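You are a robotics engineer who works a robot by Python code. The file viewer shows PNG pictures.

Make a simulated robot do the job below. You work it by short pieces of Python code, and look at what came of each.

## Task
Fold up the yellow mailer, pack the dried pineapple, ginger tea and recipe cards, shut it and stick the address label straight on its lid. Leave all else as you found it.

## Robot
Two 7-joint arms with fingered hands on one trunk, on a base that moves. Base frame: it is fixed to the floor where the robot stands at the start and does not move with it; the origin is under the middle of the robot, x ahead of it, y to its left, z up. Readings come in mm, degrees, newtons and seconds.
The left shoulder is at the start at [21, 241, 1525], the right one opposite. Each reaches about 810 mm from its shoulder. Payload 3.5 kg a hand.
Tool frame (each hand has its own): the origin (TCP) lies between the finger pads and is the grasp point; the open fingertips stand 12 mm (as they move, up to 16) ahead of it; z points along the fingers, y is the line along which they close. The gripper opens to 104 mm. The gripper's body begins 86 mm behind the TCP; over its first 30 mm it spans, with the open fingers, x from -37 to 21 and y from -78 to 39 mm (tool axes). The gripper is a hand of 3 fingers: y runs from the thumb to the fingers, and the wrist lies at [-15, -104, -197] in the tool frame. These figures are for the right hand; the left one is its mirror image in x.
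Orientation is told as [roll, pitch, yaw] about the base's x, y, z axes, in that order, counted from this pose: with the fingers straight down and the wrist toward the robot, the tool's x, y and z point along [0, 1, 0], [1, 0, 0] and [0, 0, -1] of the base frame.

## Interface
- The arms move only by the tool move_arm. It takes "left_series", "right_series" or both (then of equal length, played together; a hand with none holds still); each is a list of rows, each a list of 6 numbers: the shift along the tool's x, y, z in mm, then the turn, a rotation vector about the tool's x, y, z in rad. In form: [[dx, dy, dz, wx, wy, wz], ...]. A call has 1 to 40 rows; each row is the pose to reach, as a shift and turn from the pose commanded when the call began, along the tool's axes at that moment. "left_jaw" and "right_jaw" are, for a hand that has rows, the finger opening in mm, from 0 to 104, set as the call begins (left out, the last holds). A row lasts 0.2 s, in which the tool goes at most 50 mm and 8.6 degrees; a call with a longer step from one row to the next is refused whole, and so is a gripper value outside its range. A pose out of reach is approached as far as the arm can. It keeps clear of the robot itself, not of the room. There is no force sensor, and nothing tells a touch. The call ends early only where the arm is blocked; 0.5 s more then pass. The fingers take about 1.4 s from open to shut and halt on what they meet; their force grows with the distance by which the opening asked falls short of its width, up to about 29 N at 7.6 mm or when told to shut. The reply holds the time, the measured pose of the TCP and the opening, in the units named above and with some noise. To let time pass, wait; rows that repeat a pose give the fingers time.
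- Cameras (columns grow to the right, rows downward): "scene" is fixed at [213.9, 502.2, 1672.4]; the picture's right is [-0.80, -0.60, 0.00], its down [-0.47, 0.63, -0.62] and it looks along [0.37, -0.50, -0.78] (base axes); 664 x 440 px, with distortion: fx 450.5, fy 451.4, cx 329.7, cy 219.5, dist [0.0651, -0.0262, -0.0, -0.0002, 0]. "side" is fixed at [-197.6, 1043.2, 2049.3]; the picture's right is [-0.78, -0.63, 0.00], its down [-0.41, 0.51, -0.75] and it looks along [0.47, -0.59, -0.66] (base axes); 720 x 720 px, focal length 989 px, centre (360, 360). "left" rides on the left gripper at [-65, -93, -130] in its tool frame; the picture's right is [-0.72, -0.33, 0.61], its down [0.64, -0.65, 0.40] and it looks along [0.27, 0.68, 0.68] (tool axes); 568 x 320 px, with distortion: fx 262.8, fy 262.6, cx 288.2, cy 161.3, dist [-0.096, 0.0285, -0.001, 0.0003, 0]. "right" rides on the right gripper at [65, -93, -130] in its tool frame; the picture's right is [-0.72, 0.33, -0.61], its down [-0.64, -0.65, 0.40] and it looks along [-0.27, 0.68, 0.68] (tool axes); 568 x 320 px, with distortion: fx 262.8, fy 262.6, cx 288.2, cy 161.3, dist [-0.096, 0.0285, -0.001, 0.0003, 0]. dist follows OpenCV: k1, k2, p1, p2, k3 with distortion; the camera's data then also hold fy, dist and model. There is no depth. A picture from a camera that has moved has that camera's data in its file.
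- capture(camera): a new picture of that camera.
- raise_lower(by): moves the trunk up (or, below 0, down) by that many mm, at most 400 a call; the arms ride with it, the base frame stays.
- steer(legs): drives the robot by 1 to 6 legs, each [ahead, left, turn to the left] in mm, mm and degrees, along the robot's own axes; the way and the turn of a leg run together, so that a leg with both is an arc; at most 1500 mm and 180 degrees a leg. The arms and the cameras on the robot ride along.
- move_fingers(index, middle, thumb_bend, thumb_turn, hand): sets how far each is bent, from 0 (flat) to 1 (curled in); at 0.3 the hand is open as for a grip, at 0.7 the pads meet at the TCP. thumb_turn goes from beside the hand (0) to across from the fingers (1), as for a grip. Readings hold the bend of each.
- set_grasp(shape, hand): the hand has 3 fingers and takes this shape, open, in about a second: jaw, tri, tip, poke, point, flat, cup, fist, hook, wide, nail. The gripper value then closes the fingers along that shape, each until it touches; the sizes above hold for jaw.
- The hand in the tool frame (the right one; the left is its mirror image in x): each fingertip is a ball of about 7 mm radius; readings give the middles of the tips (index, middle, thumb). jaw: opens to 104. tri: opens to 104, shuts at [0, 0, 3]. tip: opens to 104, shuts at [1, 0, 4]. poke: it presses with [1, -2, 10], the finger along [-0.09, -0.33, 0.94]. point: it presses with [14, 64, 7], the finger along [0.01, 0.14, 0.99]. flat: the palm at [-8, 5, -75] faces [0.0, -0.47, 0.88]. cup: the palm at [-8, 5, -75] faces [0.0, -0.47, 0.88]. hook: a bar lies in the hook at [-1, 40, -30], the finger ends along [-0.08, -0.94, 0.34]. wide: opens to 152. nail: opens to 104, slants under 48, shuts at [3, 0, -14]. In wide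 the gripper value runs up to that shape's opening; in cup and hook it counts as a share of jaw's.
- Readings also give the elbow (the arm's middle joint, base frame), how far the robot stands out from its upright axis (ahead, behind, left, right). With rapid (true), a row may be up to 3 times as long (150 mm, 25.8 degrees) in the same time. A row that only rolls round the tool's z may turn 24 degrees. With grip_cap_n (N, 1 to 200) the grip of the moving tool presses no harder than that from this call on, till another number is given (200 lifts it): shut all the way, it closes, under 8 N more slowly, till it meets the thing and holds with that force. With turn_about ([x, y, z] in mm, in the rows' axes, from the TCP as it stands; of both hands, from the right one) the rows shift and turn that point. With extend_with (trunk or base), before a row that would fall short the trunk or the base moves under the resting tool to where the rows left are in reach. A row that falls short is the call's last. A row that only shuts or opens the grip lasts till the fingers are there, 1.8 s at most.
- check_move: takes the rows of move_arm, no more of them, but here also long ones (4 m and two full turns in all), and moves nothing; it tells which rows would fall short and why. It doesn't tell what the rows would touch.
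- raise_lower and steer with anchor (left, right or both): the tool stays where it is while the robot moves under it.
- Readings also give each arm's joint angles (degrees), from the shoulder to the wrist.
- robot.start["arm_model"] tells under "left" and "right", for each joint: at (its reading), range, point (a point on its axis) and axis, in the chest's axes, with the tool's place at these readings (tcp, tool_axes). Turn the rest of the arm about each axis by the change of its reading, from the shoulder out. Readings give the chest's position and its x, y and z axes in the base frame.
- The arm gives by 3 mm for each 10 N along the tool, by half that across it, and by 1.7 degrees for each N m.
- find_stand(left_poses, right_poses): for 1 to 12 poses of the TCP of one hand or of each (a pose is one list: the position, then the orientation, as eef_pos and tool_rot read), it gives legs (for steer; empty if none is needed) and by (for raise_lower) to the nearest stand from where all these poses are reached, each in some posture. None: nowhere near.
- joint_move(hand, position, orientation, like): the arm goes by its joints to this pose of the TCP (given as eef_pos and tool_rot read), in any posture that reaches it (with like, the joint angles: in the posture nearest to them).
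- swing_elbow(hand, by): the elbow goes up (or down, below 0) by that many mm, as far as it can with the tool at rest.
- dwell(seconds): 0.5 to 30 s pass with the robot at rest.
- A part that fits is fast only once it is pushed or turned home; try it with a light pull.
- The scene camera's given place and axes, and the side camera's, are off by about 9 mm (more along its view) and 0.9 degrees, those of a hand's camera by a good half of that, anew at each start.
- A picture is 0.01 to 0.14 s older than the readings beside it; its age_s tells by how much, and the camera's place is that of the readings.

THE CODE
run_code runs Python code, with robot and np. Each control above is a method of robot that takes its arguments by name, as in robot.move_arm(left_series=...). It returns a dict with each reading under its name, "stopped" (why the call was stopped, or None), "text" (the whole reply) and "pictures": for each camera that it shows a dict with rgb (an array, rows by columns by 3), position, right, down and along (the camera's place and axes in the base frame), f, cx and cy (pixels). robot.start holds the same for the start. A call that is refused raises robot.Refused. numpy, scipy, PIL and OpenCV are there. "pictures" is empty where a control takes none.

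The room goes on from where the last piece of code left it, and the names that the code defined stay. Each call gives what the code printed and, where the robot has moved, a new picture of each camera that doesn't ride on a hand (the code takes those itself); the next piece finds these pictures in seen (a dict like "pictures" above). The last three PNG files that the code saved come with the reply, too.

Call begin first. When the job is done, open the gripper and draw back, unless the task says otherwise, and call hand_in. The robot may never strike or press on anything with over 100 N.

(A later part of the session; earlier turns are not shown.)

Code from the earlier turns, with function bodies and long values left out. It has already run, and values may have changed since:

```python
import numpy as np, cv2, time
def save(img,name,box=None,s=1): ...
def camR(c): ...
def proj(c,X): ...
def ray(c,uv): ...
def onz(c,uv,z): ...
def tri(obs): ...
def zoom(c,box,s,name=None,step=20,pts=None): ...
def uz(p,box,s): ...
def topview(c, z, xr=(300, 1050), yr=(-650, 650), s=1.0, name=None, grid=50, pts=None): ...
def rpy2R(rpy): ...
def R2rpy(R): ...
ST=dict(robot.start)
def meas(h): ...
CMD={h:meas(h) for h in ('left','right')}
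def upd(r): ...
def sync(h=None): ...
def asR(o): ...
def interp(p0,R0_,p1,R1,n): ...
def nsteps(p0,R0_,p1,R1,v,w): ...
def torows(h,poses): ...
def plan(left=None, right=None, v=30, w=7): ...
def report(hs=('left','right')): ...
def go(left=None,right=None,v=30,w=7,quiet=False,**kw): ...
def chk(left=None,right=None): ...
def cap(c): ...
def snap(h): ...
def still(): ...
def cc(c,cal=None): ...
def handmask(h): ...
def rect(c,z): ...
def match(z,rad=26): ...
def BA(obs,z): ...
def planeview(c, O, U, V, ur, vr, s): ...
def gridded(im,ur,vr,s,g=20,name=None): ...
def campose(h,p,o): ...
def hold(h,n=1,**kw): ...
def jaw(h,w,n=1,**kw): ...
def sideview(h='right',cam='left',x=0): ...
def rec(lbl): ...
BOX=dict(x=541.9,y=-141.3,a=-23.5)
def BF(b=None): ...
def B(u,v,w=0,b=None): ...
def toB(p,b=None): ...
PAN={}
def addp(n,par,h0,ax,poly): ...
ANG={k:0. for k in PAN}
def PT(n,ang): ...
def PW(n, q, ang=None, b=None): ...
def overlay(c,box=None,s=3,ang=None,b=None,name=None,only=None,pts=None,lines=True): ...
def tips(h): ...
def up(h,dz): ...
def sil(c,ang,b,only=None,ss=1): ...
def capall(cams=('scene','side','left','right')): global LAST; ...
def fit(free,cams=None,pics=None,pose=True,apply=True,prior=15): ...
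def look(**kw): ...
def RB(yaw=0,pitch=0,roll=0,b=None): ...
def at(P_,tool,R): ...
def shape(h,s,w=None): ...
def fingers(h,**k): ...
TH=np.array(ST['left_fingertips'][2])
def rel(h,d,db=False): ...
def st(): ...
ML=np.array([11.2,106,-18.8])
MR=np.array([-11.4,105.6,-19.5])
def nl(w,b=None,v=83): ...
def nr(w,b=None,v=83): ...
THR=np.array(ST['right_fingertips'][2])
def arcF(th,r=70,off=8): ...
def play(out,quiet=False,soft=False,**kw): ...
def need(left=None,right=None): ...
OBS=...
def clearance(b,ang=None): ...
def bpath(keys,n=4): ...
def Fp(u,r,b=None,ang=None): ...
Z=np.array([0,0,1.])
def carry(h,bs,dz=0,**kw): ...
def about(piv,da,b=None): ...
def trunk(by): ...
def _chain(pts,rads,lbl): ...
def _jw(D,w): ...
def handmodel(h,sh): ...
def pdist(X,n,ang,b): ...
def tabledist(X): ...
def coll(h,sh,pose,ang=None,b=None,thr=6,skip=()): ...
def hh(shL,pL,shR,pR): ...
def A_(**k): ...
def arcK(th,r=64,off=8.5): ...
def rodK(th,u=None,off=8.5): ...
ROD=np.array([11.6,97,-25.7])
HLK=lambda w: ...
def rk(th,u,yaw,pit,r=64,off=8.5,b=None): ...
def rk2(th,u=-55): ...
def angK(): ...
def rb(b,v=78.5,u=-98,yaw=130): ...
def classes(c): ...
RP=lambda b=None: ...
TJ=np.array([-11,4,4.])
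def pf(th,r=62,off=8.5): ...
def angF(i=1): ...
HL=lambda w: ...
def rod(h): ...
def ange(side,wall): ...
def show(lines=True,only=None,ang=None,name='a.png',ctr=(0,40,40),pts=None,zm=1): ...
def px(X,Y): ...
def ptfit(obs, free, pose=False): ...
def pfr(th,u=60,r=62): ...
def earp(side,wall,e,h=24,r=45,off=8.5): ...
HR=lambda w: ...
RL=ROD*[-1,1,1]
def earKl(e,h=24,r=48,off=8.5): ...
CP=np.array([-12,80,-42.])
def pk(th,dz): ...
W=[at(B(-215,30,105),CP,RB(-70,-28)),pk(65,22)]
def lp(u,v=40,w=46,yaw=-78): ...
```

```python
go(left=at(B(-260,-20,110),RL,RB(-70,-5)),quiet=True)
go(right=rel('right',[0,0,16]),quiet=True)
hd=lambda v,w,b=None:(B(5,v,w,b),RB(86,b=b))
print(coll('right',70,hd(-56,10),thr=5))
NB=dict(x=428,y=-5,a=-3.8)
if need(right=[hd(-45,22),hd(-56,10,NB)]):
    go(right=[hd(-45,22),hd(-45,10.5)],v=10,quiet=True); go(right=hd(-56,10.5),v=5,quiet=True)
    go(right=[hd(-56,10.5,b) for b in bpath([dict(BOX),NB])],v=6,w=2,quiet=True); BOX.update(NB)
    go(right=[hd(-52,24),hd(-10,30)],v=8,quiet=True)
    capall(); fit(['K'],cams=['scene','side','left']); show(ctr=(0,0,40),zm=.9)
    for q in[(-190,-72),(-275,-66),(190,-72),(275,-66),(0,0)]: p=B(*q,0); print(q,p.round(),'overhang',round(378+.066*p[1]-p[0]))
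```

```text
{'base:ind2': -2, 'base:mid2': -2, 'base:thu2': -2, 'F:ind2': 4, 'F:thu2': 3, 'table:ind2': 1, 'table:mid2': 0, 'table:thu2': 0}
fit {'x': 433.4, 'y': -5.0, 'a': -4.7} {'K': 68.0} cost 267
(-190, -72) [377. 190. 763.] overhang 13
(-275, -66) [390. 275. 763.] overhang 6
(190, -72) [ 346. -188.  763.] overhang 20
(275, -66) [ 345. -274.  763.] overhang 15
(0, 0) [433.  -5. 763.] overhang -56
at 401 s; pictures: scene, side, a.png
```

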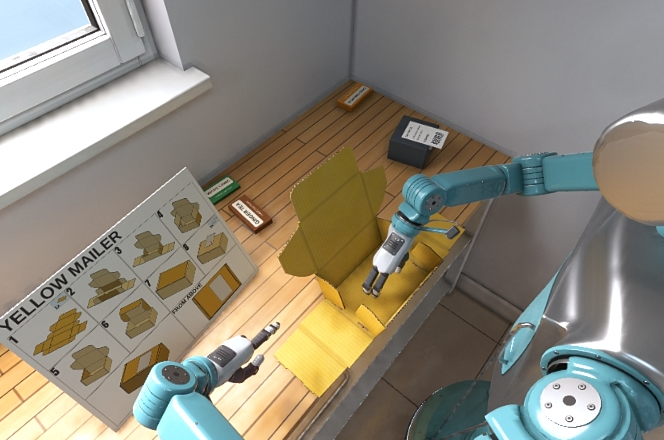

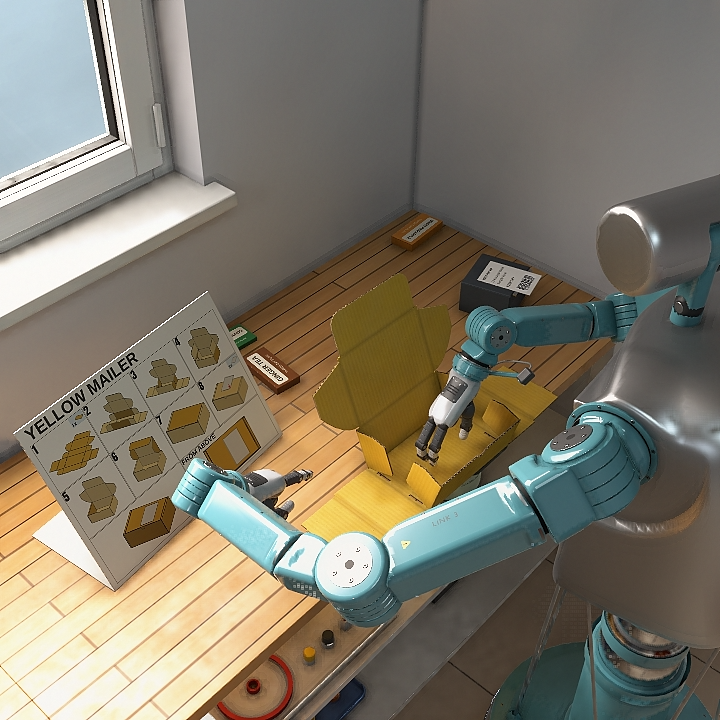

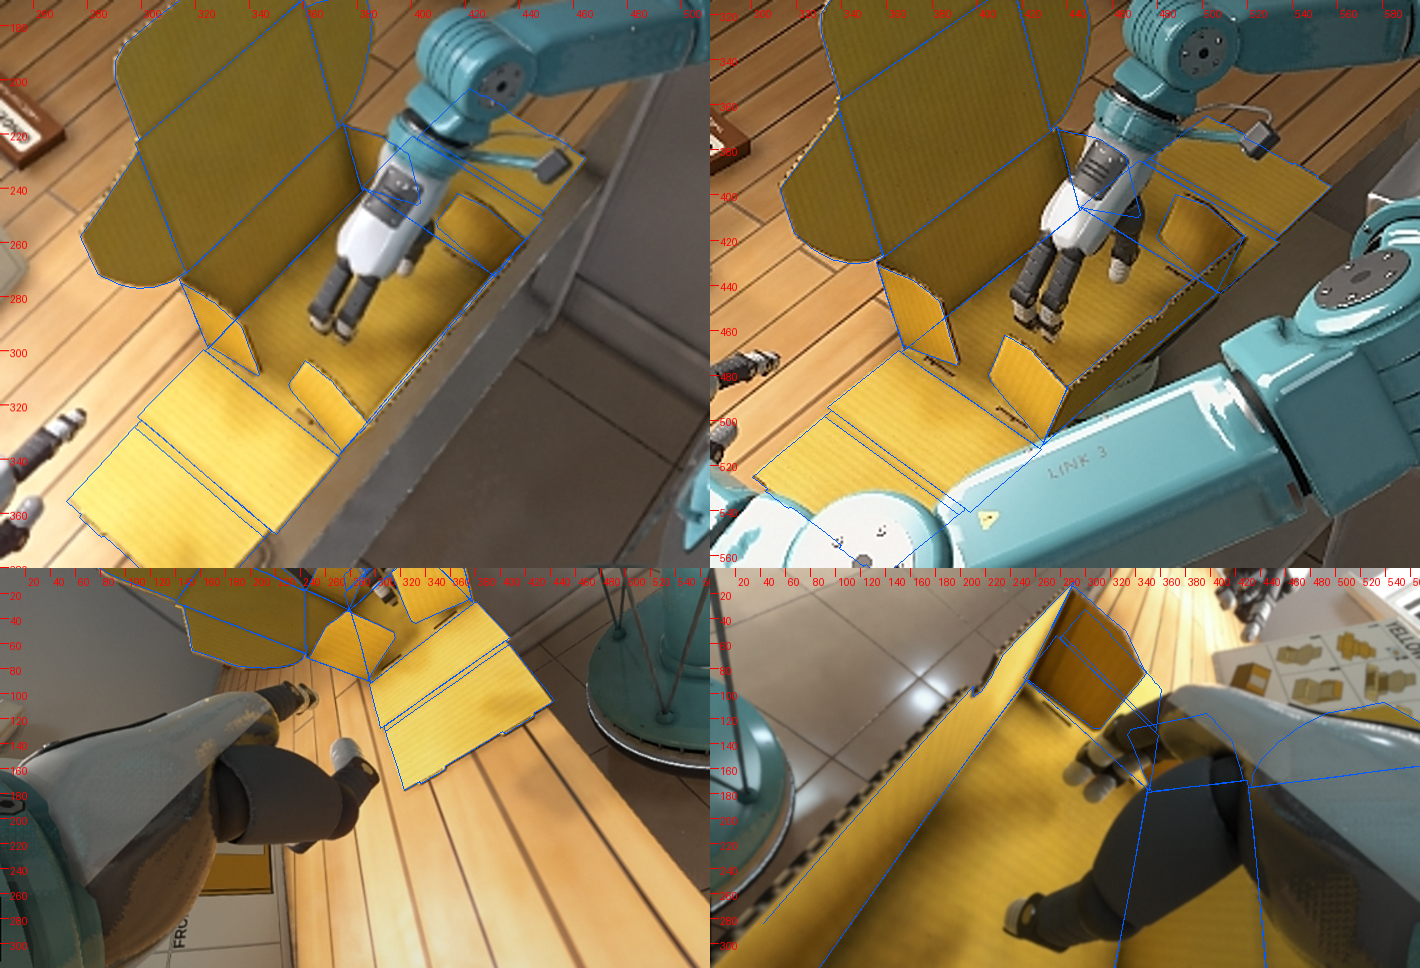

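```python
print(BOX,ANG)
print(ROD,RL,THR,TH,ML,MR,TJ)
print(ST.keys())
look()
```

```text
{'x': 433.39089616067264, 'y': -4.962188727584813, 'a': -4.745818674988182} {'base': 0.0, 'F': 77.0, 'K': 68.04309880111929, 'lid': 1.06391385333163, 'tuck': 0.0, 'eFl': 98.0, 'eKl': 87.0, 'Sl': 0.0, 'Pl': 0.0, 'Il': 0.0, 'Wl': 0.0, 'eFr': 88.81436199002346, 'eKr': 87.0, 'Sr': 0.0, 'Pr': 0.0, 'Ir': 0.0, 'Wr': 0.0}
[ 11.6  97.  -25.7] [-11.6  97.  -25.7] [  1.  -27.7 -14.6] [ -0.8 -27.9 -15.3] [ 11.2 106.  -18.8] [-11.4 105.6 -19.5] [-11.   4.   4.]
dict_keys(['stopped', 'text', 'clock', 'left_eef_pos', 'left_tool_rot', 'left_grip_width', 'left_shape', 'left_bend', 'left_fingertips', 'left_joint angles', 'left_elbow', 'right_eef_pos', 'right_tool_rot', 'right_grip_width', 'right_shape', 'right_bend', 'right_fingertips', 'right_joint angles', 'right_elbow', 'trunk travel left (down, up)', 'robot x, y, heading', 'stands out', 'chest position', 'chest axes', 'pictures', 'arm_model', "right joints allow a turn about the tool's z of", "left joints allow a turn about the tool's z of", 'right hand out of reach, approached as far as the arm can'])
at 401 s; pictures: a.png
```

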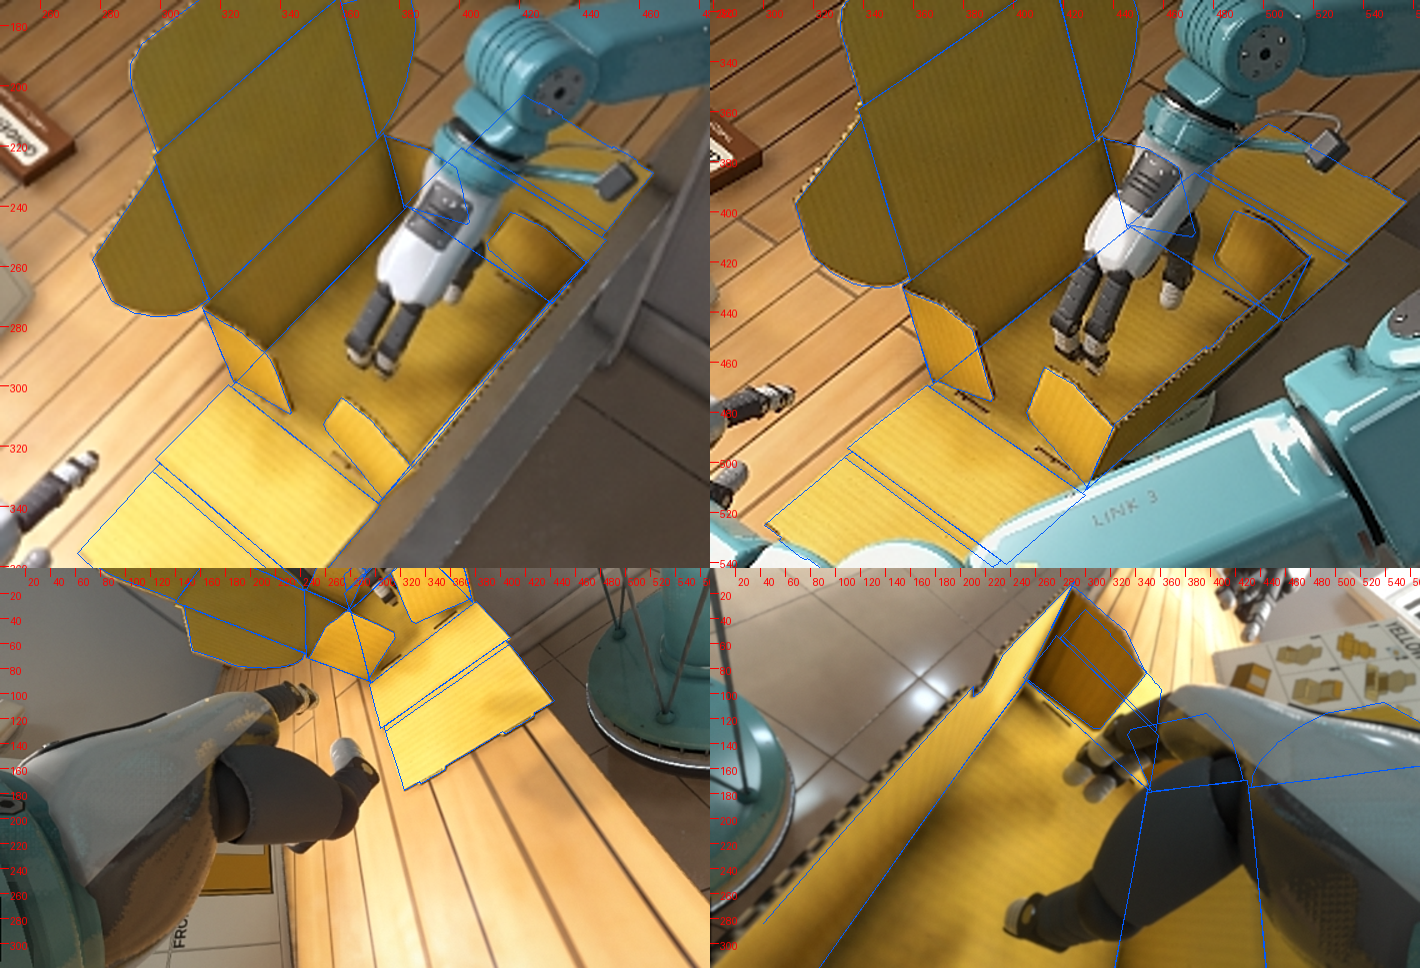

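```python
print(ST['text'])
from PIL import Image
a=LAST['scene']['rgb']; b=LAST['side']['rgb']
Image.fromarray(a).resize((1328,880),Image.LANCZOS).save('s1.png')
Image.fromarray(b).resize((1080,1080),Image.LANCZOS).save('s2.png')
for k,v in PAN.items(): print(k,v if len(str(v))<500 else str(v)[:500])
print(CMD)
print(RB(0),RB(-90),RB(0,20))
```

```text
clock: 400.7
left_eef_pos: [516.8, 342.2, 840.5]
left_tool_rot: [-0.1, -4.9, -82.7]
left_grip_width: 51.5
left_shape: fingers
left_bend: [0.0, 1.0, 0.99, 0.86]
left_fingertips: [[-11.7, 95.7, -23.2], [10.3, -7.0, -56.7], [-18.8, 29.6, -26.0]]
left_joint angles: [60.0, 53.3, -53.8, 65.9, 110.3, -76.6, -83.5]
left_elbow: [239.3, 467.4, 1063.5]
right_eef_pos: [417.7, -8.4, 794.7]
right_tool_rot: [-0.3, -0.2, 82.3]
right_grip_width: 69.7
right_shape: jaw
right_bend: [0.43, 0.43, 0.43, 0.99]
right_fingertips: [[5.5, 42.3, 4.2], [-10.8, 42.8, 4.1], [0.3, -42.9, 2.8]]
right_joint angles: [46.2, 24.4, -58.5, 101.8, 59.5, -66.5, -24.8]
right_elbow: [259.9, -345.4, 963.4]
right joints allow a turn about the tool's z of: [120.0, -160.0]
trunk travel left (down, up): [-274.0, 480.0]
robot x, y, heading: [1.0, 0.2, -0.1]
stands out: [558.0, 240.0, 541.0, 413.0]
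chest position: [53.9, -0.3, 1179.6]
chest axes: [[0.9887, 0.0, -0.1496], [0.0, 1.0, -0.0001], [0.1496, 0.0001, 0.9887]]
base (None, array([0., 0., 0.]), array([1., 0., 0.]), array([[-111.5,  -70. ,    0. ],
       [ 111.5,  -70. ,    0. ],
       [ 111.5,   70. ,    0. ],
       [-111.5,   70. ,    0. ]]))
F ('base', array([  0., -70.,   0.]), array([-1.,  0.,  0.]), array([[-108. ,  -70. ,    0. ],
       [-108. , -152. ,    0. ],
       [ -11. , -152. ,    0. ],
       [  -7. , -144. ,    0. ],
       [   0. , -141.5,    0. ],
       [   7. , -144. ,    0. ],
       [  11. , -152. ,    0. ],
       [ 108. , -152. ,    0. ],
       [ 108. ,  -70. ,    0. ]]))
K ('base', array([ 0., 70.,  0.]), array([1., 0., 0.]), array([[-108. ,   70. ,    0. ],
       [-108. ,  151.5,    0. ],
       [ 108. ,  151.5,    0. ],
       [ 108. ,   70. ,    0. ]]))
lid ('K', array([  0. , 151.5,   0. ]), array([1., 0., 0.]), array([[-100. ,  151.5,    0. ],
       [-100. ,  288. ,    0. ],
       [ 100. ,  288. ,    0. ],
       [ 100. ,  151.5,    0. ]]))
tuck ('lid', array([  0., 288.,   0.]), array([1., 0., 0.]), array([[-95.5, 288. ,   0. ],
       [-95.5, 345. ,   0. ],
       [-90. , 358. ,   0. ],
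       [-77. , 364. ,   0. ],
       [ 77. , 364. ,   0. ],
       [ 90. , 358. ,   0. ],
       [ 95.5, 345. ,   0. ],
       [ 95.5, 288. ,   0. ]]))
eFl ('F', array([-108.,    0.,    0.]), array([0., 1., 0.]), array([[-108. ,  -74. ,    0. ],
       [-170. ,  -74. ,    0. ],
       [-174. ,  -78. ,    0. ],
       [-174. , -134. ,    0. ],
       [-149. , -147. ,    0. ],
       [-108. , -149.5,    0. ]]))
eKl ('K', array([-108.,    0.,    0.]), array([0., 1., 0.]), array([[-108. ,   74. ,    0. ],
       [-170. ,   74. ,    0. ],
       [-174. ,   78. ,    0. ],
       [-174. ,  134. ,    0. ],
       [-149. ,  146. ,    0. ],
       [-108. ,  148.5,    0. ]]))
Sl ('base', array([-111.5,    0. ,    0. ]), array([0., 1., 0.]), array([[-111.5,  -72.5,    0. ],
       [-192. ,  -72.5,    0. ],
       [-192. ,   72.5,    0. ],
       [-111.5,   72.5,    0. ]]))
Pl ('Sl', array([-192.,    0.,    0.]), array([0., 1., 0.]), array([[-192. ,  -68. ,    0. ],
       [-199.5,  -68. ,    0. ],
       [-199.5,   68. ,    0. ],
       [-192. ,   68. ,    0. ]]))
Il ('Pl', array([-199.5,    0. ,    0. ]), array([0., 1., 0.]), array([[-199.5,  -68. ,    0. ],
       [-278. ,  -65.5,    0. ],
       [-278. ,  -50. ,    0. ],
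       [-280.5,  -49. ,    0. ],
       [-280.5,  -26. ,    0. ],
       [-278. ,  -25. ,    0. ],
       [-278. ,   25. ,    0. ],
       [-280.5,   26. ,    0. ],
       [-280.5,   49. ,    0. ],
       [-278. ,   50. ,    0. ],
       [-278. ,   65.5,    0. ],
       [-199.5,   68. ,    0. ]]))
Wl ('lid', array([-100.,    0.,    0.]), array([0., 1., 0.]), array([[-100. ,  153.5,    0. ],
       [-115. ,  156. ,    0. ],
       [-130. ,  164. ,    0. ],
       [-146. ,  177. ,    0. ],
       [-160. ,  194. ,    0. ],
       [-172. ,  217. ,    0. ],
       [-172. ,  256. ,    0. ],
       [-100. ,  280. ,    0. ]]))
eFr ('F', array([108.,   0.,   0.]), array([ 0., -1.,  0.]), array([[ 108. ,  -74. ,    0. ],
       [ 170. ,  -74. ,    0. ],
       [ 174. ,  -78. ,    0. ],
       [ 174. , -134. ,    0. ],
       [ 149. , -147. ,    0. ],
       [ 108. , -149.5,    0. ]]))
eKr ('K', array([108.,   0.,   0.]), array([ 0., -1.,  0.]), array([[108. ,  74. ,   0. ],
       [170. ,  74. ,   0. ],
       [174. ,  78. ,   0. ],
       [174. , 134. ,   0. ],
       [149. , 146. ,   0. ],
       [108. , 148.5,   0. ]]))
Sr ('base', array([111.5,   0. ,   0. ]), array([ 0., -1.,  0.]), array([[111.5, -72.5,   0. ],
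       [192. , -72.5,   0. ],
       [192. ,  72.5,   0. ],
       [111.5,  72.5,   0. ]]))
Pr ('Sr', array([192.,   0.,   0.]), array([ 0., -1.,  0.]), array([[192. , -68. ,   0. ],
       [199.5, -68. ,   0. ],
       [199.5,  68. ,   0. ],
       [192. ,  68. ,   0. ]]))
Ir ('Pr', array([199.5,   0. ,   0. ]), array([ 0., -1.,  0.]), array([[199.5, -68. ,   0. ],
       [278. , -65.5,   0. ],
       [278. , -50. ,   0. ],
       [280.5, -49. ,   0. ],
       [280.5, -26. ,   0. ],
       [278. , -25. ,   0. ],
       [278. ,  25. ,   0. ],
       [280.5,  26. ,   0. ],
       [280.5,  49. ,   0. ],
       [278. ,  50. ,   0. ],
       [278. ,  65.5,   0. ],
       [199.5,  68. ,   0. ]]))
Wr ('lid', array([100.,   0.,   0.]), array([ 0., -1.,  0.]), array([[100. , 153.5,   0. ],
       [115. , 156. ,   0. ],
       [130. , 164. ,   0. ],
       [146. , 177. ,   0. ],
       [160. , 194. ,   0. ],
       [172. , 217. ,   0. ],
       [172. , 256. ,   0. ],
       [100. , 280. ,   0. ]]))
{'left': (array([515.79325987, 342.44653253, 839.24368921]), array([[ 9.91310040e-01,  1.31045634e-01,  1.14650073e-02],
       [ 1.31546207e-01, -9.87537806e-01, -8.63983628e-02],
       [-2.99389240e-17,  8.71557427e-02, -9.96194698e-01]])), 'right': (array([417.69061582,  -9.32626834, 793.3       ]), array([[-0.99074784,  0.13571557,  0.        ],
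       [ 0.13571557,  0.99074784,  0.        ],
       [ 0.        ,  0.        , -1.        ]]))}
[[ 0.08273548  0.99657154  0.        ]
 [ 0.99657154 -0.08273548  0.        ]
 [ 0.          0.         -1.        ]] [[ 0.99657154 -0.08273548  0.        ]
 [-0.08273548 -0.99657154  0.        ]
 [ 0.          0.         -1.        ]] [[ 0.08273548  0.93647093 -0.34084754]
 [ 0.99657154 -0.07774592  0.0282972 ]
 [ 0.         -0.34202014 -0.93969262]]
at 401 s; pictures: s1.png, s2.png
```

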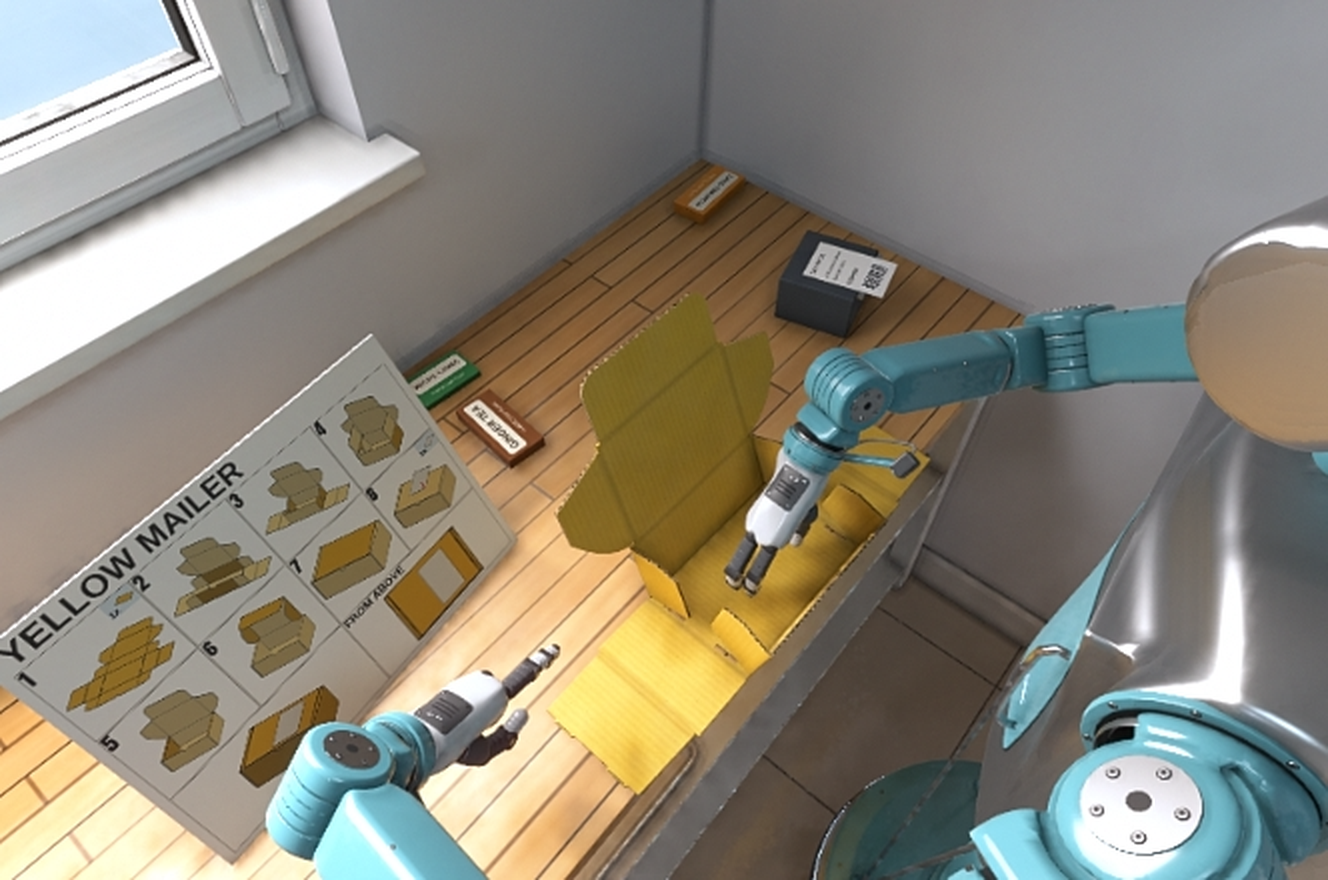

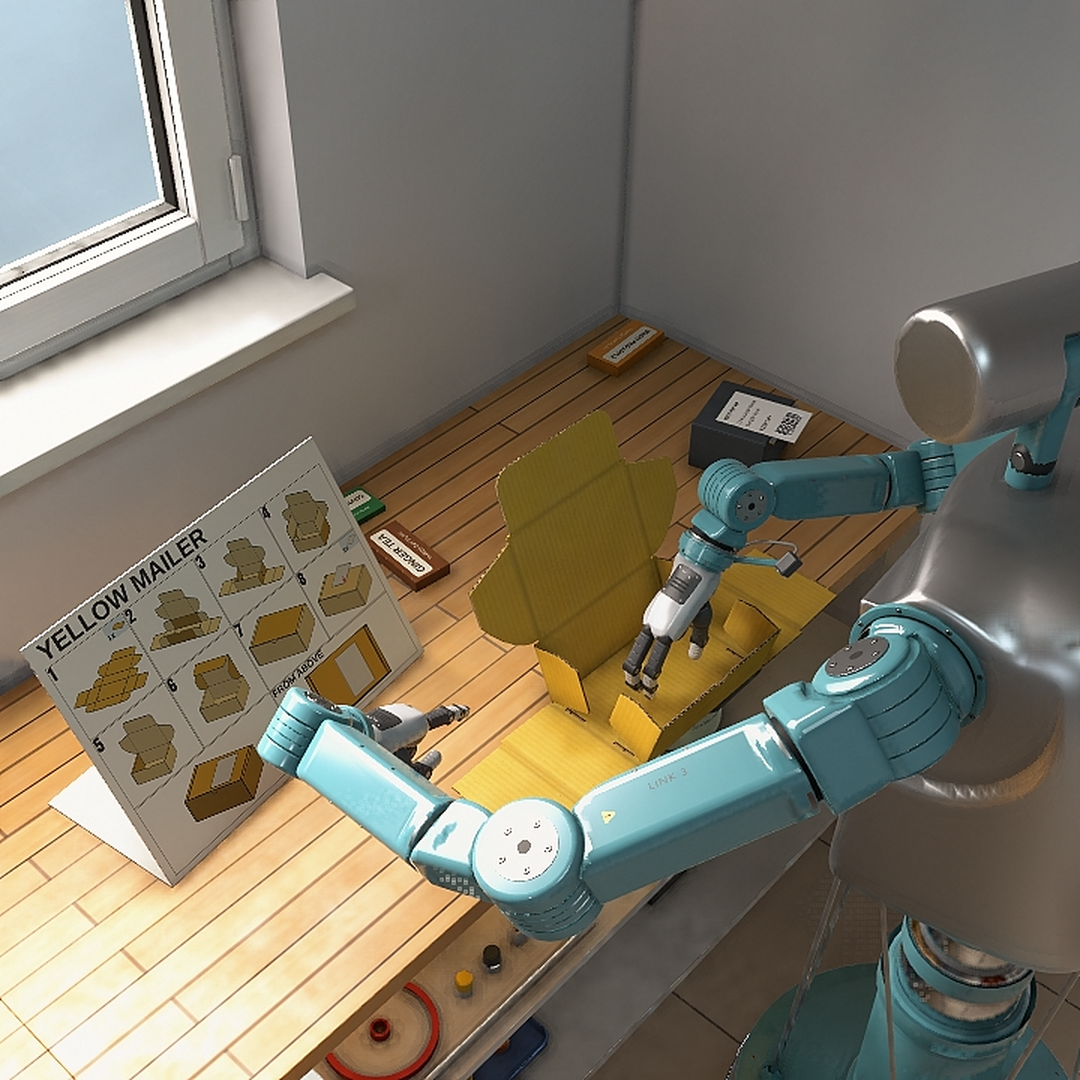

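```python
hm=handmodel('left','rod')
print(type(hm), hm if not isinstance(hm,tuple) else [np.round(x,0) if hasattr(x,'shape') and x.size<200 else type(x) for x in hm])
```

```text
Traceback (most recent call last):
  File "code82", line 2, in <module>
    print(type(hm), hm if not isinstance(hm,tuple) else [np.round(x,0) if hasattr(x,'shape') and x.size<200 else type(x) for x in hm])
                                                         ~~~~~~~~^^^^^
TypeError: ufunc 'rint' not supported for the input types, and the inputs could not be safely coerced to any supported types according to the casting rule ''safe''
at 401 s; pictures: none, as the robot has not moved
```

```python
for sh in ['rod',70,0]:
    hm=handmodel('left',sh)
    P_,r_,l_=hm
    print(sh,len(P_))
    for l in dict.fromkeys(l_):
        idx=np.flatnonzero(l_==l)
        print('  ',l,len(idx),np.round(P_[idx[0]]),np.round(P_[idx[-1]]),r_[idx[0]],r_[idx[-1]])
print(OBS.keys())
```

```text
Traceback (most recent call last):
  File "code83", line 3, in <module>
    P_,r_,l_=hm
    ^^^^^^^^
ValueError: not enough values to unpack (expected 3, got 2)
at 401 s; pictures: none, as the robot has not moved
```

```python
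for sh in ['rod',70,0]:
    P_,l_=handmodel('left',sh)
    print(sh,P_.shape)
    for l in dict.fromkeys(l_):
        idx=np.flatnonzero(l_==l)
        print('  ',l,len(idx),np.round(P_[idx[0]]),np.round(P_[idx[len(idx)//2]]),np.round(P_[idx[-1]]))
print(OBS.keys())
```

```text
rod (144, 4)
   ind0 9 [-12.  33. -82.   8.] [-12.  50. -68.   8.] [-12.  66. -55.   8.]
   ind1 5 [-12.  66. -55.   8.] [-12.  75. -46.   8.] [-12.  84. -38.   8.]
   ind2 4 [-12.  84. -38.   7.] [-12.  93. -30.   7.] [-12.  97. -26.   7.]
   indT 1 [-12.  97. -26.   7.] [-12.  97. -26.   7.] [-12.  97. -26.   7.]
   mid0 11 [ 11.  36. -82.   8.] [ 11.  36. -56.   8.] [ 11.  36. -30.   8.]
   mid1 6 [ 11.  36. -30.   8.] [ 11.  19. -31.   8.] [ 11.   8. -31.   8.]
   mid2 5 [ 11.   8. -31.   7.] [ 11.   2. -39.   7.] [ 11.  -4. -47.   7.]
   midT 1 [ 11.  -4. -47.   7.] [ 11.  -4. -47.   7.] [ 11.  -4. -47.   7.]
   thu0 7 [ -6. -24. -88.  14.] [-11. -20. -74.  14.] [-16. -17. -59.  14.]
   thu1 8 [-16. -17. -59.  10.] [-17.  -2. -44.  10.] [-18.  10. -33.  10.]
   thu2 5 [-18.  10. -33.   8.] [-18.  20. -30.   8.] [-18.  31. -27.   8.]
   thuT 1 [-18.  31. -27.   7.] [-18.  31. -27.   7.] [-18.  31. -27.   7.]
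   palm0 27 [ 15.  26. -84.  13.] [ -0.   8. -94.  13.] [ -11.  -10. -104.   13.]
   palm1 24 [  15.  -10. -104.   18.] [  -0.  -28. -114.   18.] [ -11.  -42. -122.   18.]
   palmT 3 [  15.  -42. -122.   18.] [  -0.  -42. -122.   18.] [ -11.  -42. -122.   18.]
   wrist0 14 [  10.  -62. -145.   42.] [  13.  -85. -173.   42.] [  15. -104. -197.   42.]
   wristT 1 [  15. -104. -197.   50.] [  15. -104. -197.   50.] [  15. -104. -197.   50.]
   cam0 11 [ -25.  -70. -140.    8.] [ -46.  -85. -138.    8.] [ -68. -100. -137.    8.]
   camT 1 [ -68. -100. -137.   24.] [ -68. -100. -137.   24.] [ -68. -100. -137.   24.]
70 (145, 4)
   ind0 10 [-12.  33. -82.   8.] [-11.  37. -56.   8.] [-11.  41. -35.   8.]
   ind1 6 [-11.  41. -35.   8.] [ -9.  42. -20.   8.] [ -8.  42. -10.   8.]
   ind2 3 [ -8.  42. -10.   7.] [-7. 42. -3.  7.] [-6. 41.  4.  7.]
   indT 1 [-6. 41.  4.  7.] [-6. 41.  4.  7.] [-6. 41.  4.  7.]
   mid0 11 [ 11.  36. -82.   8.] [ 11.  49. -59.   8.] [ 11.  62. -36.   8.]
   mid1 6 [ 11.  62. -36.   8.] [ 11.  58. -21.   8.] [ 11.  56. -10.   8.]
   mid2 5 [ 11.  56. -10.   7.] [11. 49. -3.  7.] [11. 42.  4.  7.]
   midT 1 [11. 42.  4.  7.] [11. 42.  4.  7.] [11. 42.  4.  7.]
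   thu0 9 [ -6. -24. -88.  14.] [ -3. -33. -70.  14.] [ -0. -41. -51.  14.]
   thu1 7 [ -0. -41. -51.  10.] [ -0. -43. -34.  10.] [ -0. -45. -16.  10.]
   thu2 4 [ -0. -45. -16.   8.] [ -0. -42.  -3.   8.] [ -0. -41.   3.   8.]
   thuT 1 [ -0. -41.   3.   7.] [ -0. -41.   3.   7.] [ -0. -41.   3.   7.]
   palm0 27 [ 15.  26. -84.  13.] [ -0.   8. -94.  13.] [ -11.  -10. -104.   13.]
   palm1 24 [  15.  -10. -104.   18.] [  -0.  -28. -114.   18.] [ -11.  -42. -122.   18.]
   palmT 3 [  15.  -42. -122.   18.] [  -0.  -42. -122.   18.] [ -11.  -42. -122.   18.]
   wrist0 14 [  10.  -62. -145.   42.] [  13.  -85. -173.   42.] [  15. -104. -197.   42.]
   wristT 1 [  15. -104. -197.   50.] [  15. -104. -197.   50.] [  15. -104. -197.   50.]
   cam0 11 [ -25.  -70. -140.    8.] [ -46.  -85. -138.    8.] [ -68. -100. -137.    8.]
   camT 1 [ -68. -100. -137.   24.] [ -68. -100. -137.   24.] [ -68. -100. -137.   24.]
0 (146, 4)
   ind0 10 [-12.  33. -82.   8.] [-11.  24. -56.   8.] [-11.  16. -35.   8.]
   ind1 6 [-11.  16. -35.   8.] [ -9.  12. -20.   8.] [ -8.   9. -10.   8.]
   ind2 3 [ -8.   9. -10.   7.] [-7.  7. -3.  7.] [-6.  5.  4.  7.]
   indT 1 [-6.  5.  4.  7.] [-6.  5.  4.  7.] [-6.  5.  4.  7.]
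   mid0 11 [ 11.  36. -82.   8.] [ 11.  37. -56.   8.] [ 11.  38. -30.   8.]
   mid1 6 [ 11.  38. -30.   8.] [ 11.  29. -17.   8.] [11. 23. -8.  8.]
   mid2 5 [11. 23. -8.  7.] [11. 14. -2.  7.] [11.  5.  4.  7.]
   midT 1 [11.  5.  4.  7.] [11.  5.  4.  7.] [11.  5.  4.  7.]
   thu0 8 [ -6. -24. -88.  14.] [ -3. -26. -66.  14.] [ -0. -28. -50.  14.]
   thu1 8 [ -0. -28. -50.  10.] [ -0. -22. -30.  10.] [ -0. -17. -15.  10.]
   thu2 5 [ -0. -17. -15.   8.] [ -0. -12.  -6.   8.] [-0. -7.  3.  8.]
   thuT 1 [-0. -7.  3.  7.] [-0. -7.  3.  7.] [-0. -7.  3.  7.]
   palm0 27 [ 15.  26. -84.  13.] [ -0.   8. -94.  13.] [ -11.  -10. -104.   13.]
   palm1 24 [  15.  -10. -104.   18.] [  -0.  -28. -114.   18.] [ -11.  -42. -122.   18.]
   palmT 3 [  15.  -42. -122.   18.] [  -0.  -42. -122.   18.] [ -11.  -42. -122.   18.]
   wrist0 14 [  10.  -62. -145.   42.] [  13.  -85. -173.   42.] [  15. -104. -197.   42.]
   wristT 1 [  15. -104. -197.   50.] [  15. -104. -197.   50.] [  15. -104. -197.   50.]
   cam0 11 [ -25.  -70. -140.    8.] [ -46.  -85. -138.    8.] [ -68. -100. -137.    8.]
   camT 1 [ -68. -100. -137.   24.] [ -68. -100. -137.   24.] [ -68. -100. -137.   24.]
dict_keys(['disp', 'stand', 'tea', 'rob'])
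at 401 s; pictures: none, as the robot has not moved
```

```python
def sf(side,th,v,r=68,off=8.5,yaw=30,pit=-30):
    s=-1 if side=='l' else 1
    t=np.radians(th)
    u=s*(111.5+r*np.cos(t)+off*np.sin(t)); w=r*np.sin(t)-off*np.cos(t)
    R=RB(s*yaw,pit)
    return at(B(u,v,w),RL if side=='l' else ROD,R)
print(sf('l',0,-70))
for yaw,pit in [(30,-30),(40,-30),(40,-20),(50,-20)]:
    print(yaw,pit)
    for th,v in [(-8,-95),(-8,-70),(5,-70),(15,-58),(40,-40),(70,-30),(92,-30)]:
        p=sf('l',th,v,r=72,yaw=yaw,pit=pit)
        print('  ',th,v,coll('left','rod',p,A_(Sl=max(th,0)),thr=3),hh('rod',p,70,(B(5,-10,5),RB(86))))
    print(need(left=[sf('l',th,v,r=72,yaw=yaw,pit=pit) for th,v in [(60,-110),(-8,-95),(-8,-70),(5,-70),(15,-58),(40,-40),(70,-30),(92,-30)]]))
```

```text
(array([326.62636641, 229.79902137, 684.04314712]), array([[ 0.5699368 ,  0.71160314,  0.41084427],
       [ 0.82168853, -0.49357975, -0.2849684 ],
       [ 0.        ,  0.5       , -0.8660254 ]]))
30 -30
   -8 -95 {} (153, 'ind2', 'ind1')
   -8 -70 {} (140, 'ind2', 'mid1')
   5 -70 {'Sl:ind2': 0} (139, 'ind2', 'mid1')
   15 -58 {'Sl:ind1': -2, 'Pl:ind2': 0, 'Il:ind1': 2} (130, 'ind2', 'mid0')
   40 -40 {'Sl:ind2': 0, 'Pl:ind1': 2} (109, 'ind2', 'mid0')
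   70 -30 {'Sl:ind2': 0} (82, 'ind2', 'mid0')
   92 -30 {'Sl:ind2': 0} (62, 'ind2', 'mid0')
True
40 -30
   -8 -95 {} (153, 'ind2', 'ind1')
   -8 -70 {} (140, 'ind2', 'mid1')
   5 -70 {'Sl:ind2': 0} (139, 'ind2', 'mid1')
   15 -58 {'Sl:ind1': -1, 'Pl:ind1': -1, 'Il:ind1': 1} (130, 'ind2', 'mid0')
   40 -40 {'Sl:ind2': 0, 'Pl:ind2': 3} (109, 'ind2', 'mid0')
   70 -30 {'Sl:ind2': 0} (82, 'ind2', 'mid0')
   92 -30 {'Sl:ind2': 0} (62, 'ind2', 'mid0')
True
40 -20
   -8 -95 {} (153, 'ind2', 'ind1')
   -8 -70 {} (140, 'ind2', 'mid1')
   5 -70 {'Sl:ind2': -1, 'Pl:ind2': 2} (139, 'ind2', 'mid1')
   15 -58 {'Sl:ind1': -3, 'Pl:ind1': -4, 'Il:ind1': -2} (130, 'ind2', 'mid0')
   40 -40 {'Sl:ind2': 0, 'Pl:ind1': 1, 'Il:ind1': 1} (109, 'ind2', 'mid0')
   70 -30 {'Sl:ind2': 0} (82, 'ind2', 'mid0')
   92 -30 {'Sl:ind2': 0} (62, 'ind2', 'mid0')
True
50 -20
   -8 -95 {} (153, 'ind2', 'ind1')
   -8 -70 {} (140, 'ind2', 'mid1')
   5 -70 {'Sl:ind2': -2, 'Pl:ind2': 2} (139, 'ind2', 'mid1')
   15 -58 {'Sl:ind2': -2, 'Pl:ind1': -4, 'Il:ind1': -3} (130, 'ind2', 'mid0')
   40 -40 {'Sl:ind2': 0, 'Pl:ind2': 2, 'Il:ind1': 2} (109, 'ind2', 'mid0')
   70 -30 {'Sl:ind2': 0} (82, 'ind2', 'mid0')
   92 -30 {'Sl:ind2': 0} (62, 'ind2', 'mid0')
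True
at 401 s; pictures: scene, side
```

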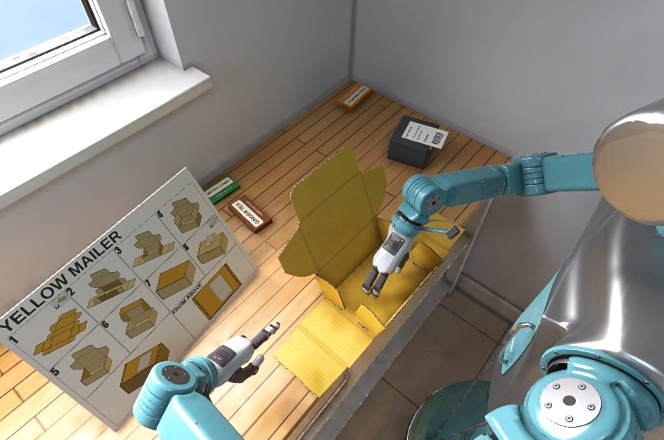

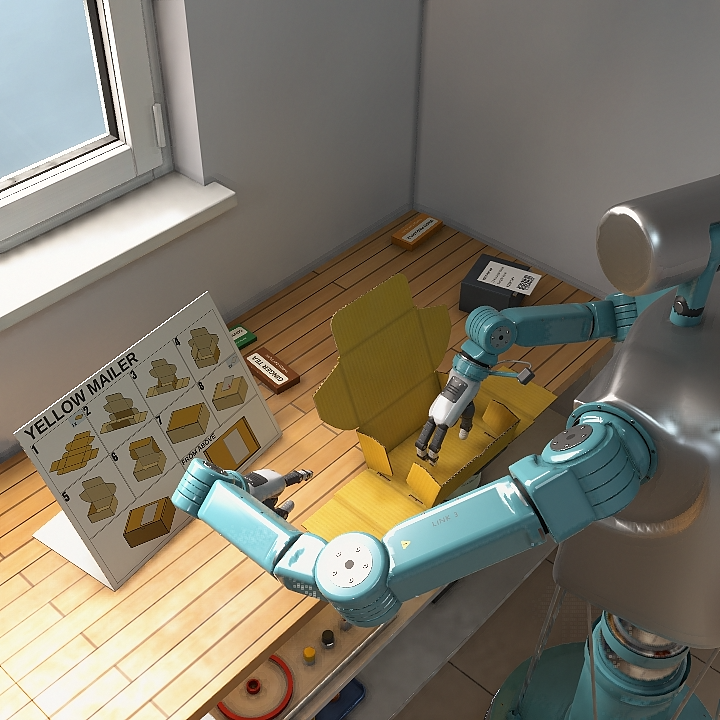

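```python
go(right=[(B(5,-10,14),RB(86)),(B(5,-10,5),RB(86))],v=8,quiet=True)
p0=at(B(-240,-110,110),RL,RB(-40,-25))
p1=sf('l',-8,-100,r=72,yaw=35)
print(need(left=[p0,p1]))
go(left=[p0,p1],quiet=True)
go(left=[sf('l',-8,-70,r=72,yaw=35)],v=10)
print(toB(tips('left')[0]))
look(ctr=(-100,-20,20))
```

```text
True
left [332.9 236.6 675.3] [  0.  -29.9 -40. ] err [1.5 0.4 1.2] [ 0.1  0.1 -0.3] w 51.5
[-181.65487755  -68.58259291  -20.18271873]
at 407 s; pictures: scene, side, a.png
```

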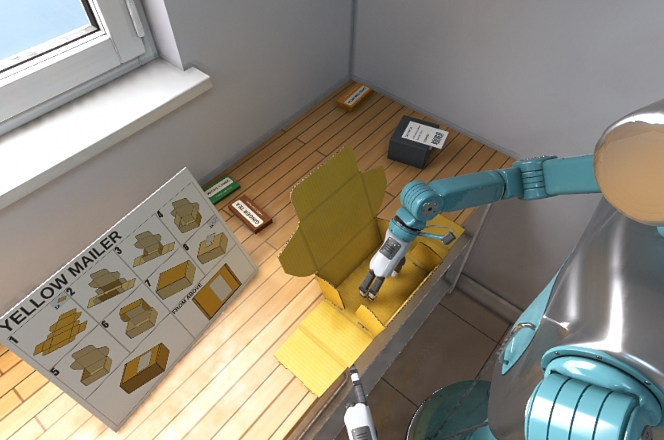

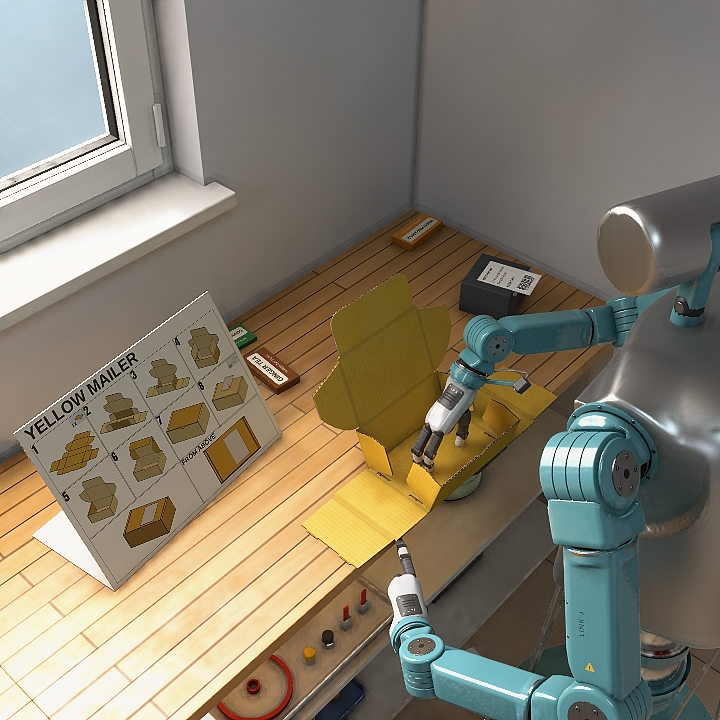

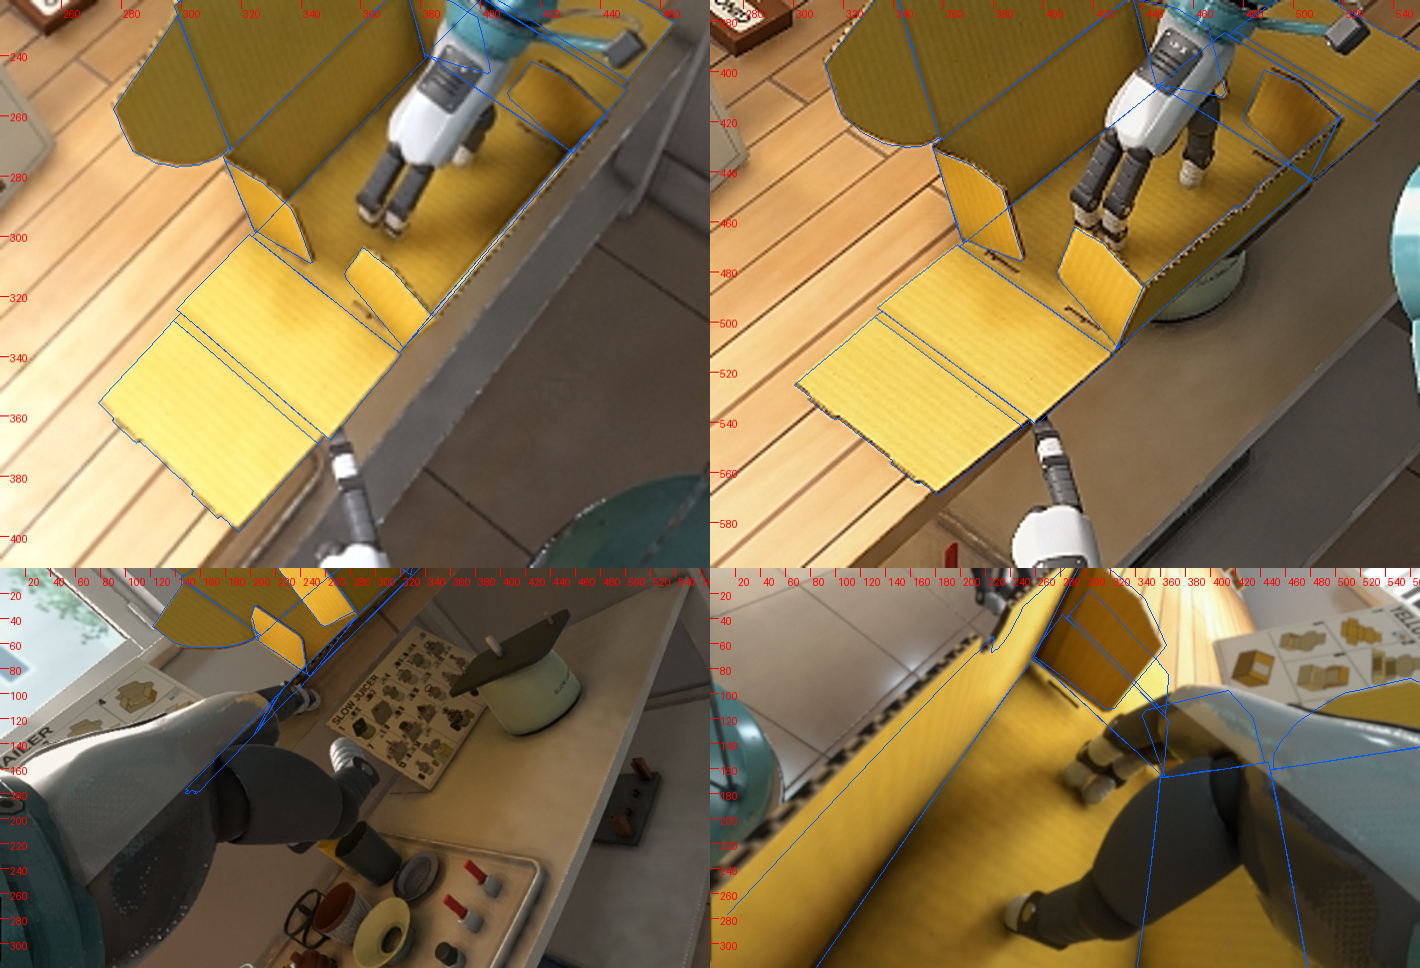

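```python
ps=[sf('l',th,v,r=r,yaw=35) for th,v,r in [(0,-69,72),(7,-68,72),(13,-65,70),(19,-56,68),(26,-46,65),(35,-38,62)]]
go(left=ps,v=6)
print(toB(tips('left')[0]))
ANG['Sl']=36
capall(); print(fit(['Sl','Pl'],pose=True)); show(ctr=(-100,-20,40))
print(BOX,ANG)
```

```text
left [364.5 219.6 721.6] [ -0.2 -29.8 -39.6] err [2.4 0.4 0.5] [-0.   0.3  0. ] w 57.1
[-162.47969705  -37.6255965    37.56889942]
fit {'x': 432.4, 'y': -5.8, 'a': -4.9} {'Sl': 49.1, 'Pl': -1.3} cost 357
None
{'x': 432.35761813561965, 'y': -5.751075689335804, 'a': -4.877853047744149} {'base': 0.0, 'F': 77.0, 'K': 68.04309880111929, 'lid': 1.06391385333163, 'tuck': 0.0, 'eFl': 98.0, 'eKl': 87.0, 'Sl': 49.06376589381412, 'Pl': -1.2922321368669147, 'Il': 0.0, 'Wl': 0.0, 'eFr': 88.81436199002346, 'eKr': 87.0, 'Sr': 0.0, 'Pr': 0.0, 'Ir': 0.0, 'Wr': 0.0}
at 411 s; pictures: scene, side, a.png
```

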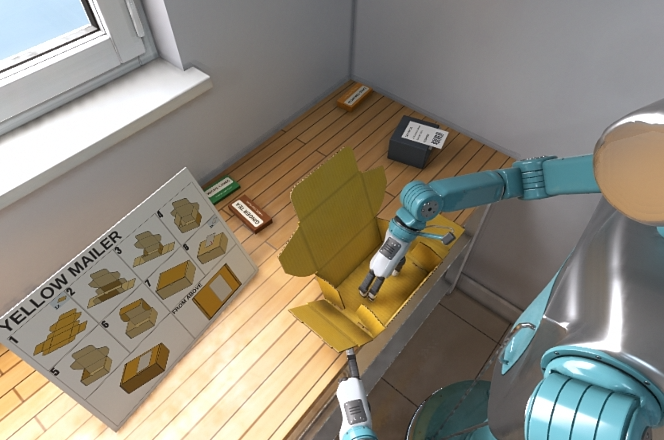

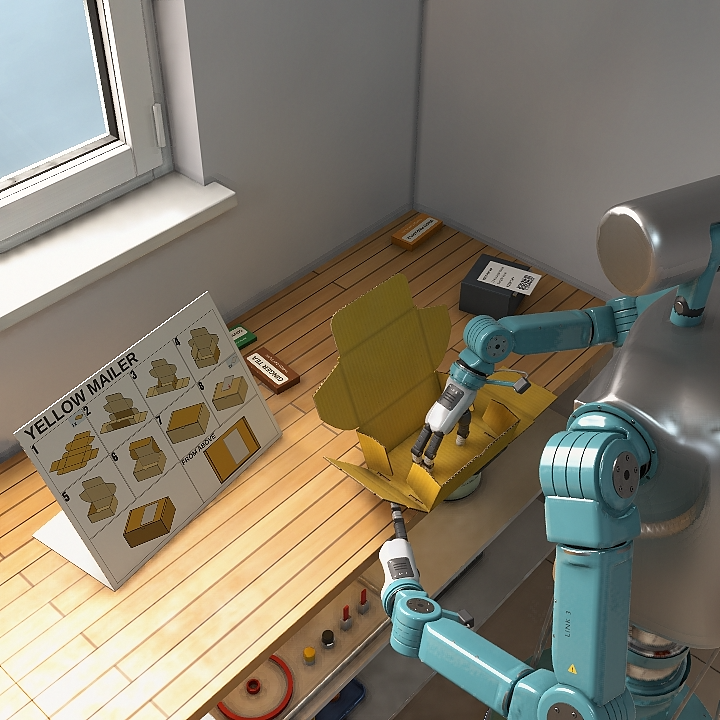

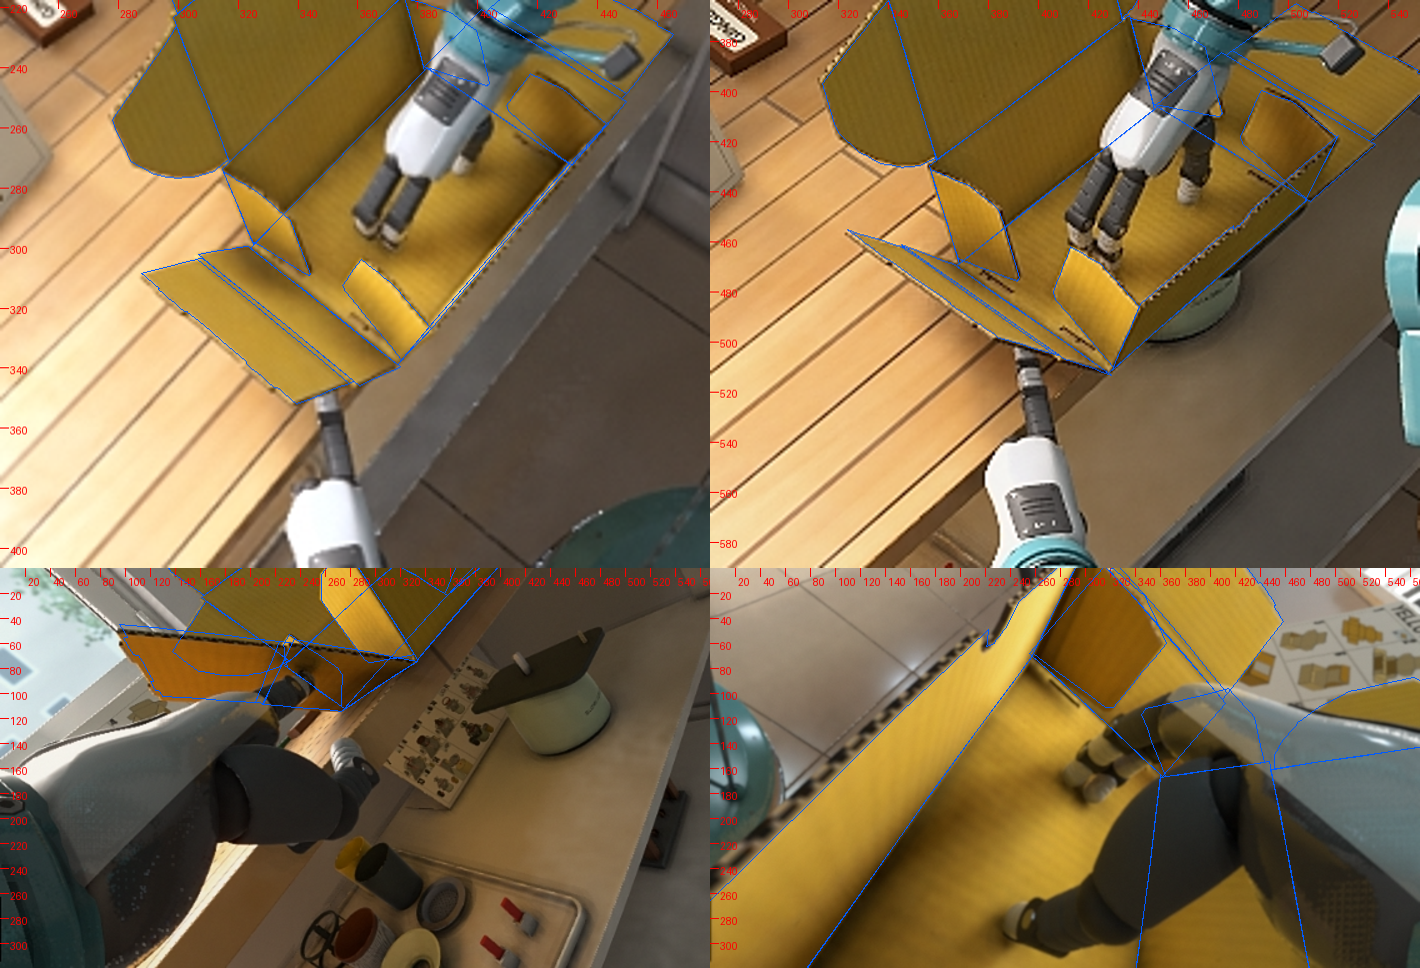

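```python
print(ST['left_bend'],ST['left_fingertips'],ST['left_grip_width'])
print([np.round(toB(t),1) for t in tips('left')])
print(coll('left','rod',CMD['left'],thr=15))
show(ctr=(-140,-40,30),zm=2,lines=False)
```

```text
[0.0, 1.0, 0.99, 0.86] [[-17.4, 102.3, -32.7], [10.3, -7.0, -56.7], [-18.8, 29.6, -26.0]] 57.1
[array([-163.3,  -37. ,   37.6]), array([-246.9, -108.9,    4. ]), array([-196.1,  -87. ,   -4.4])]
{'table:mid0': 3}
at 411 s; pictures: a.png
```

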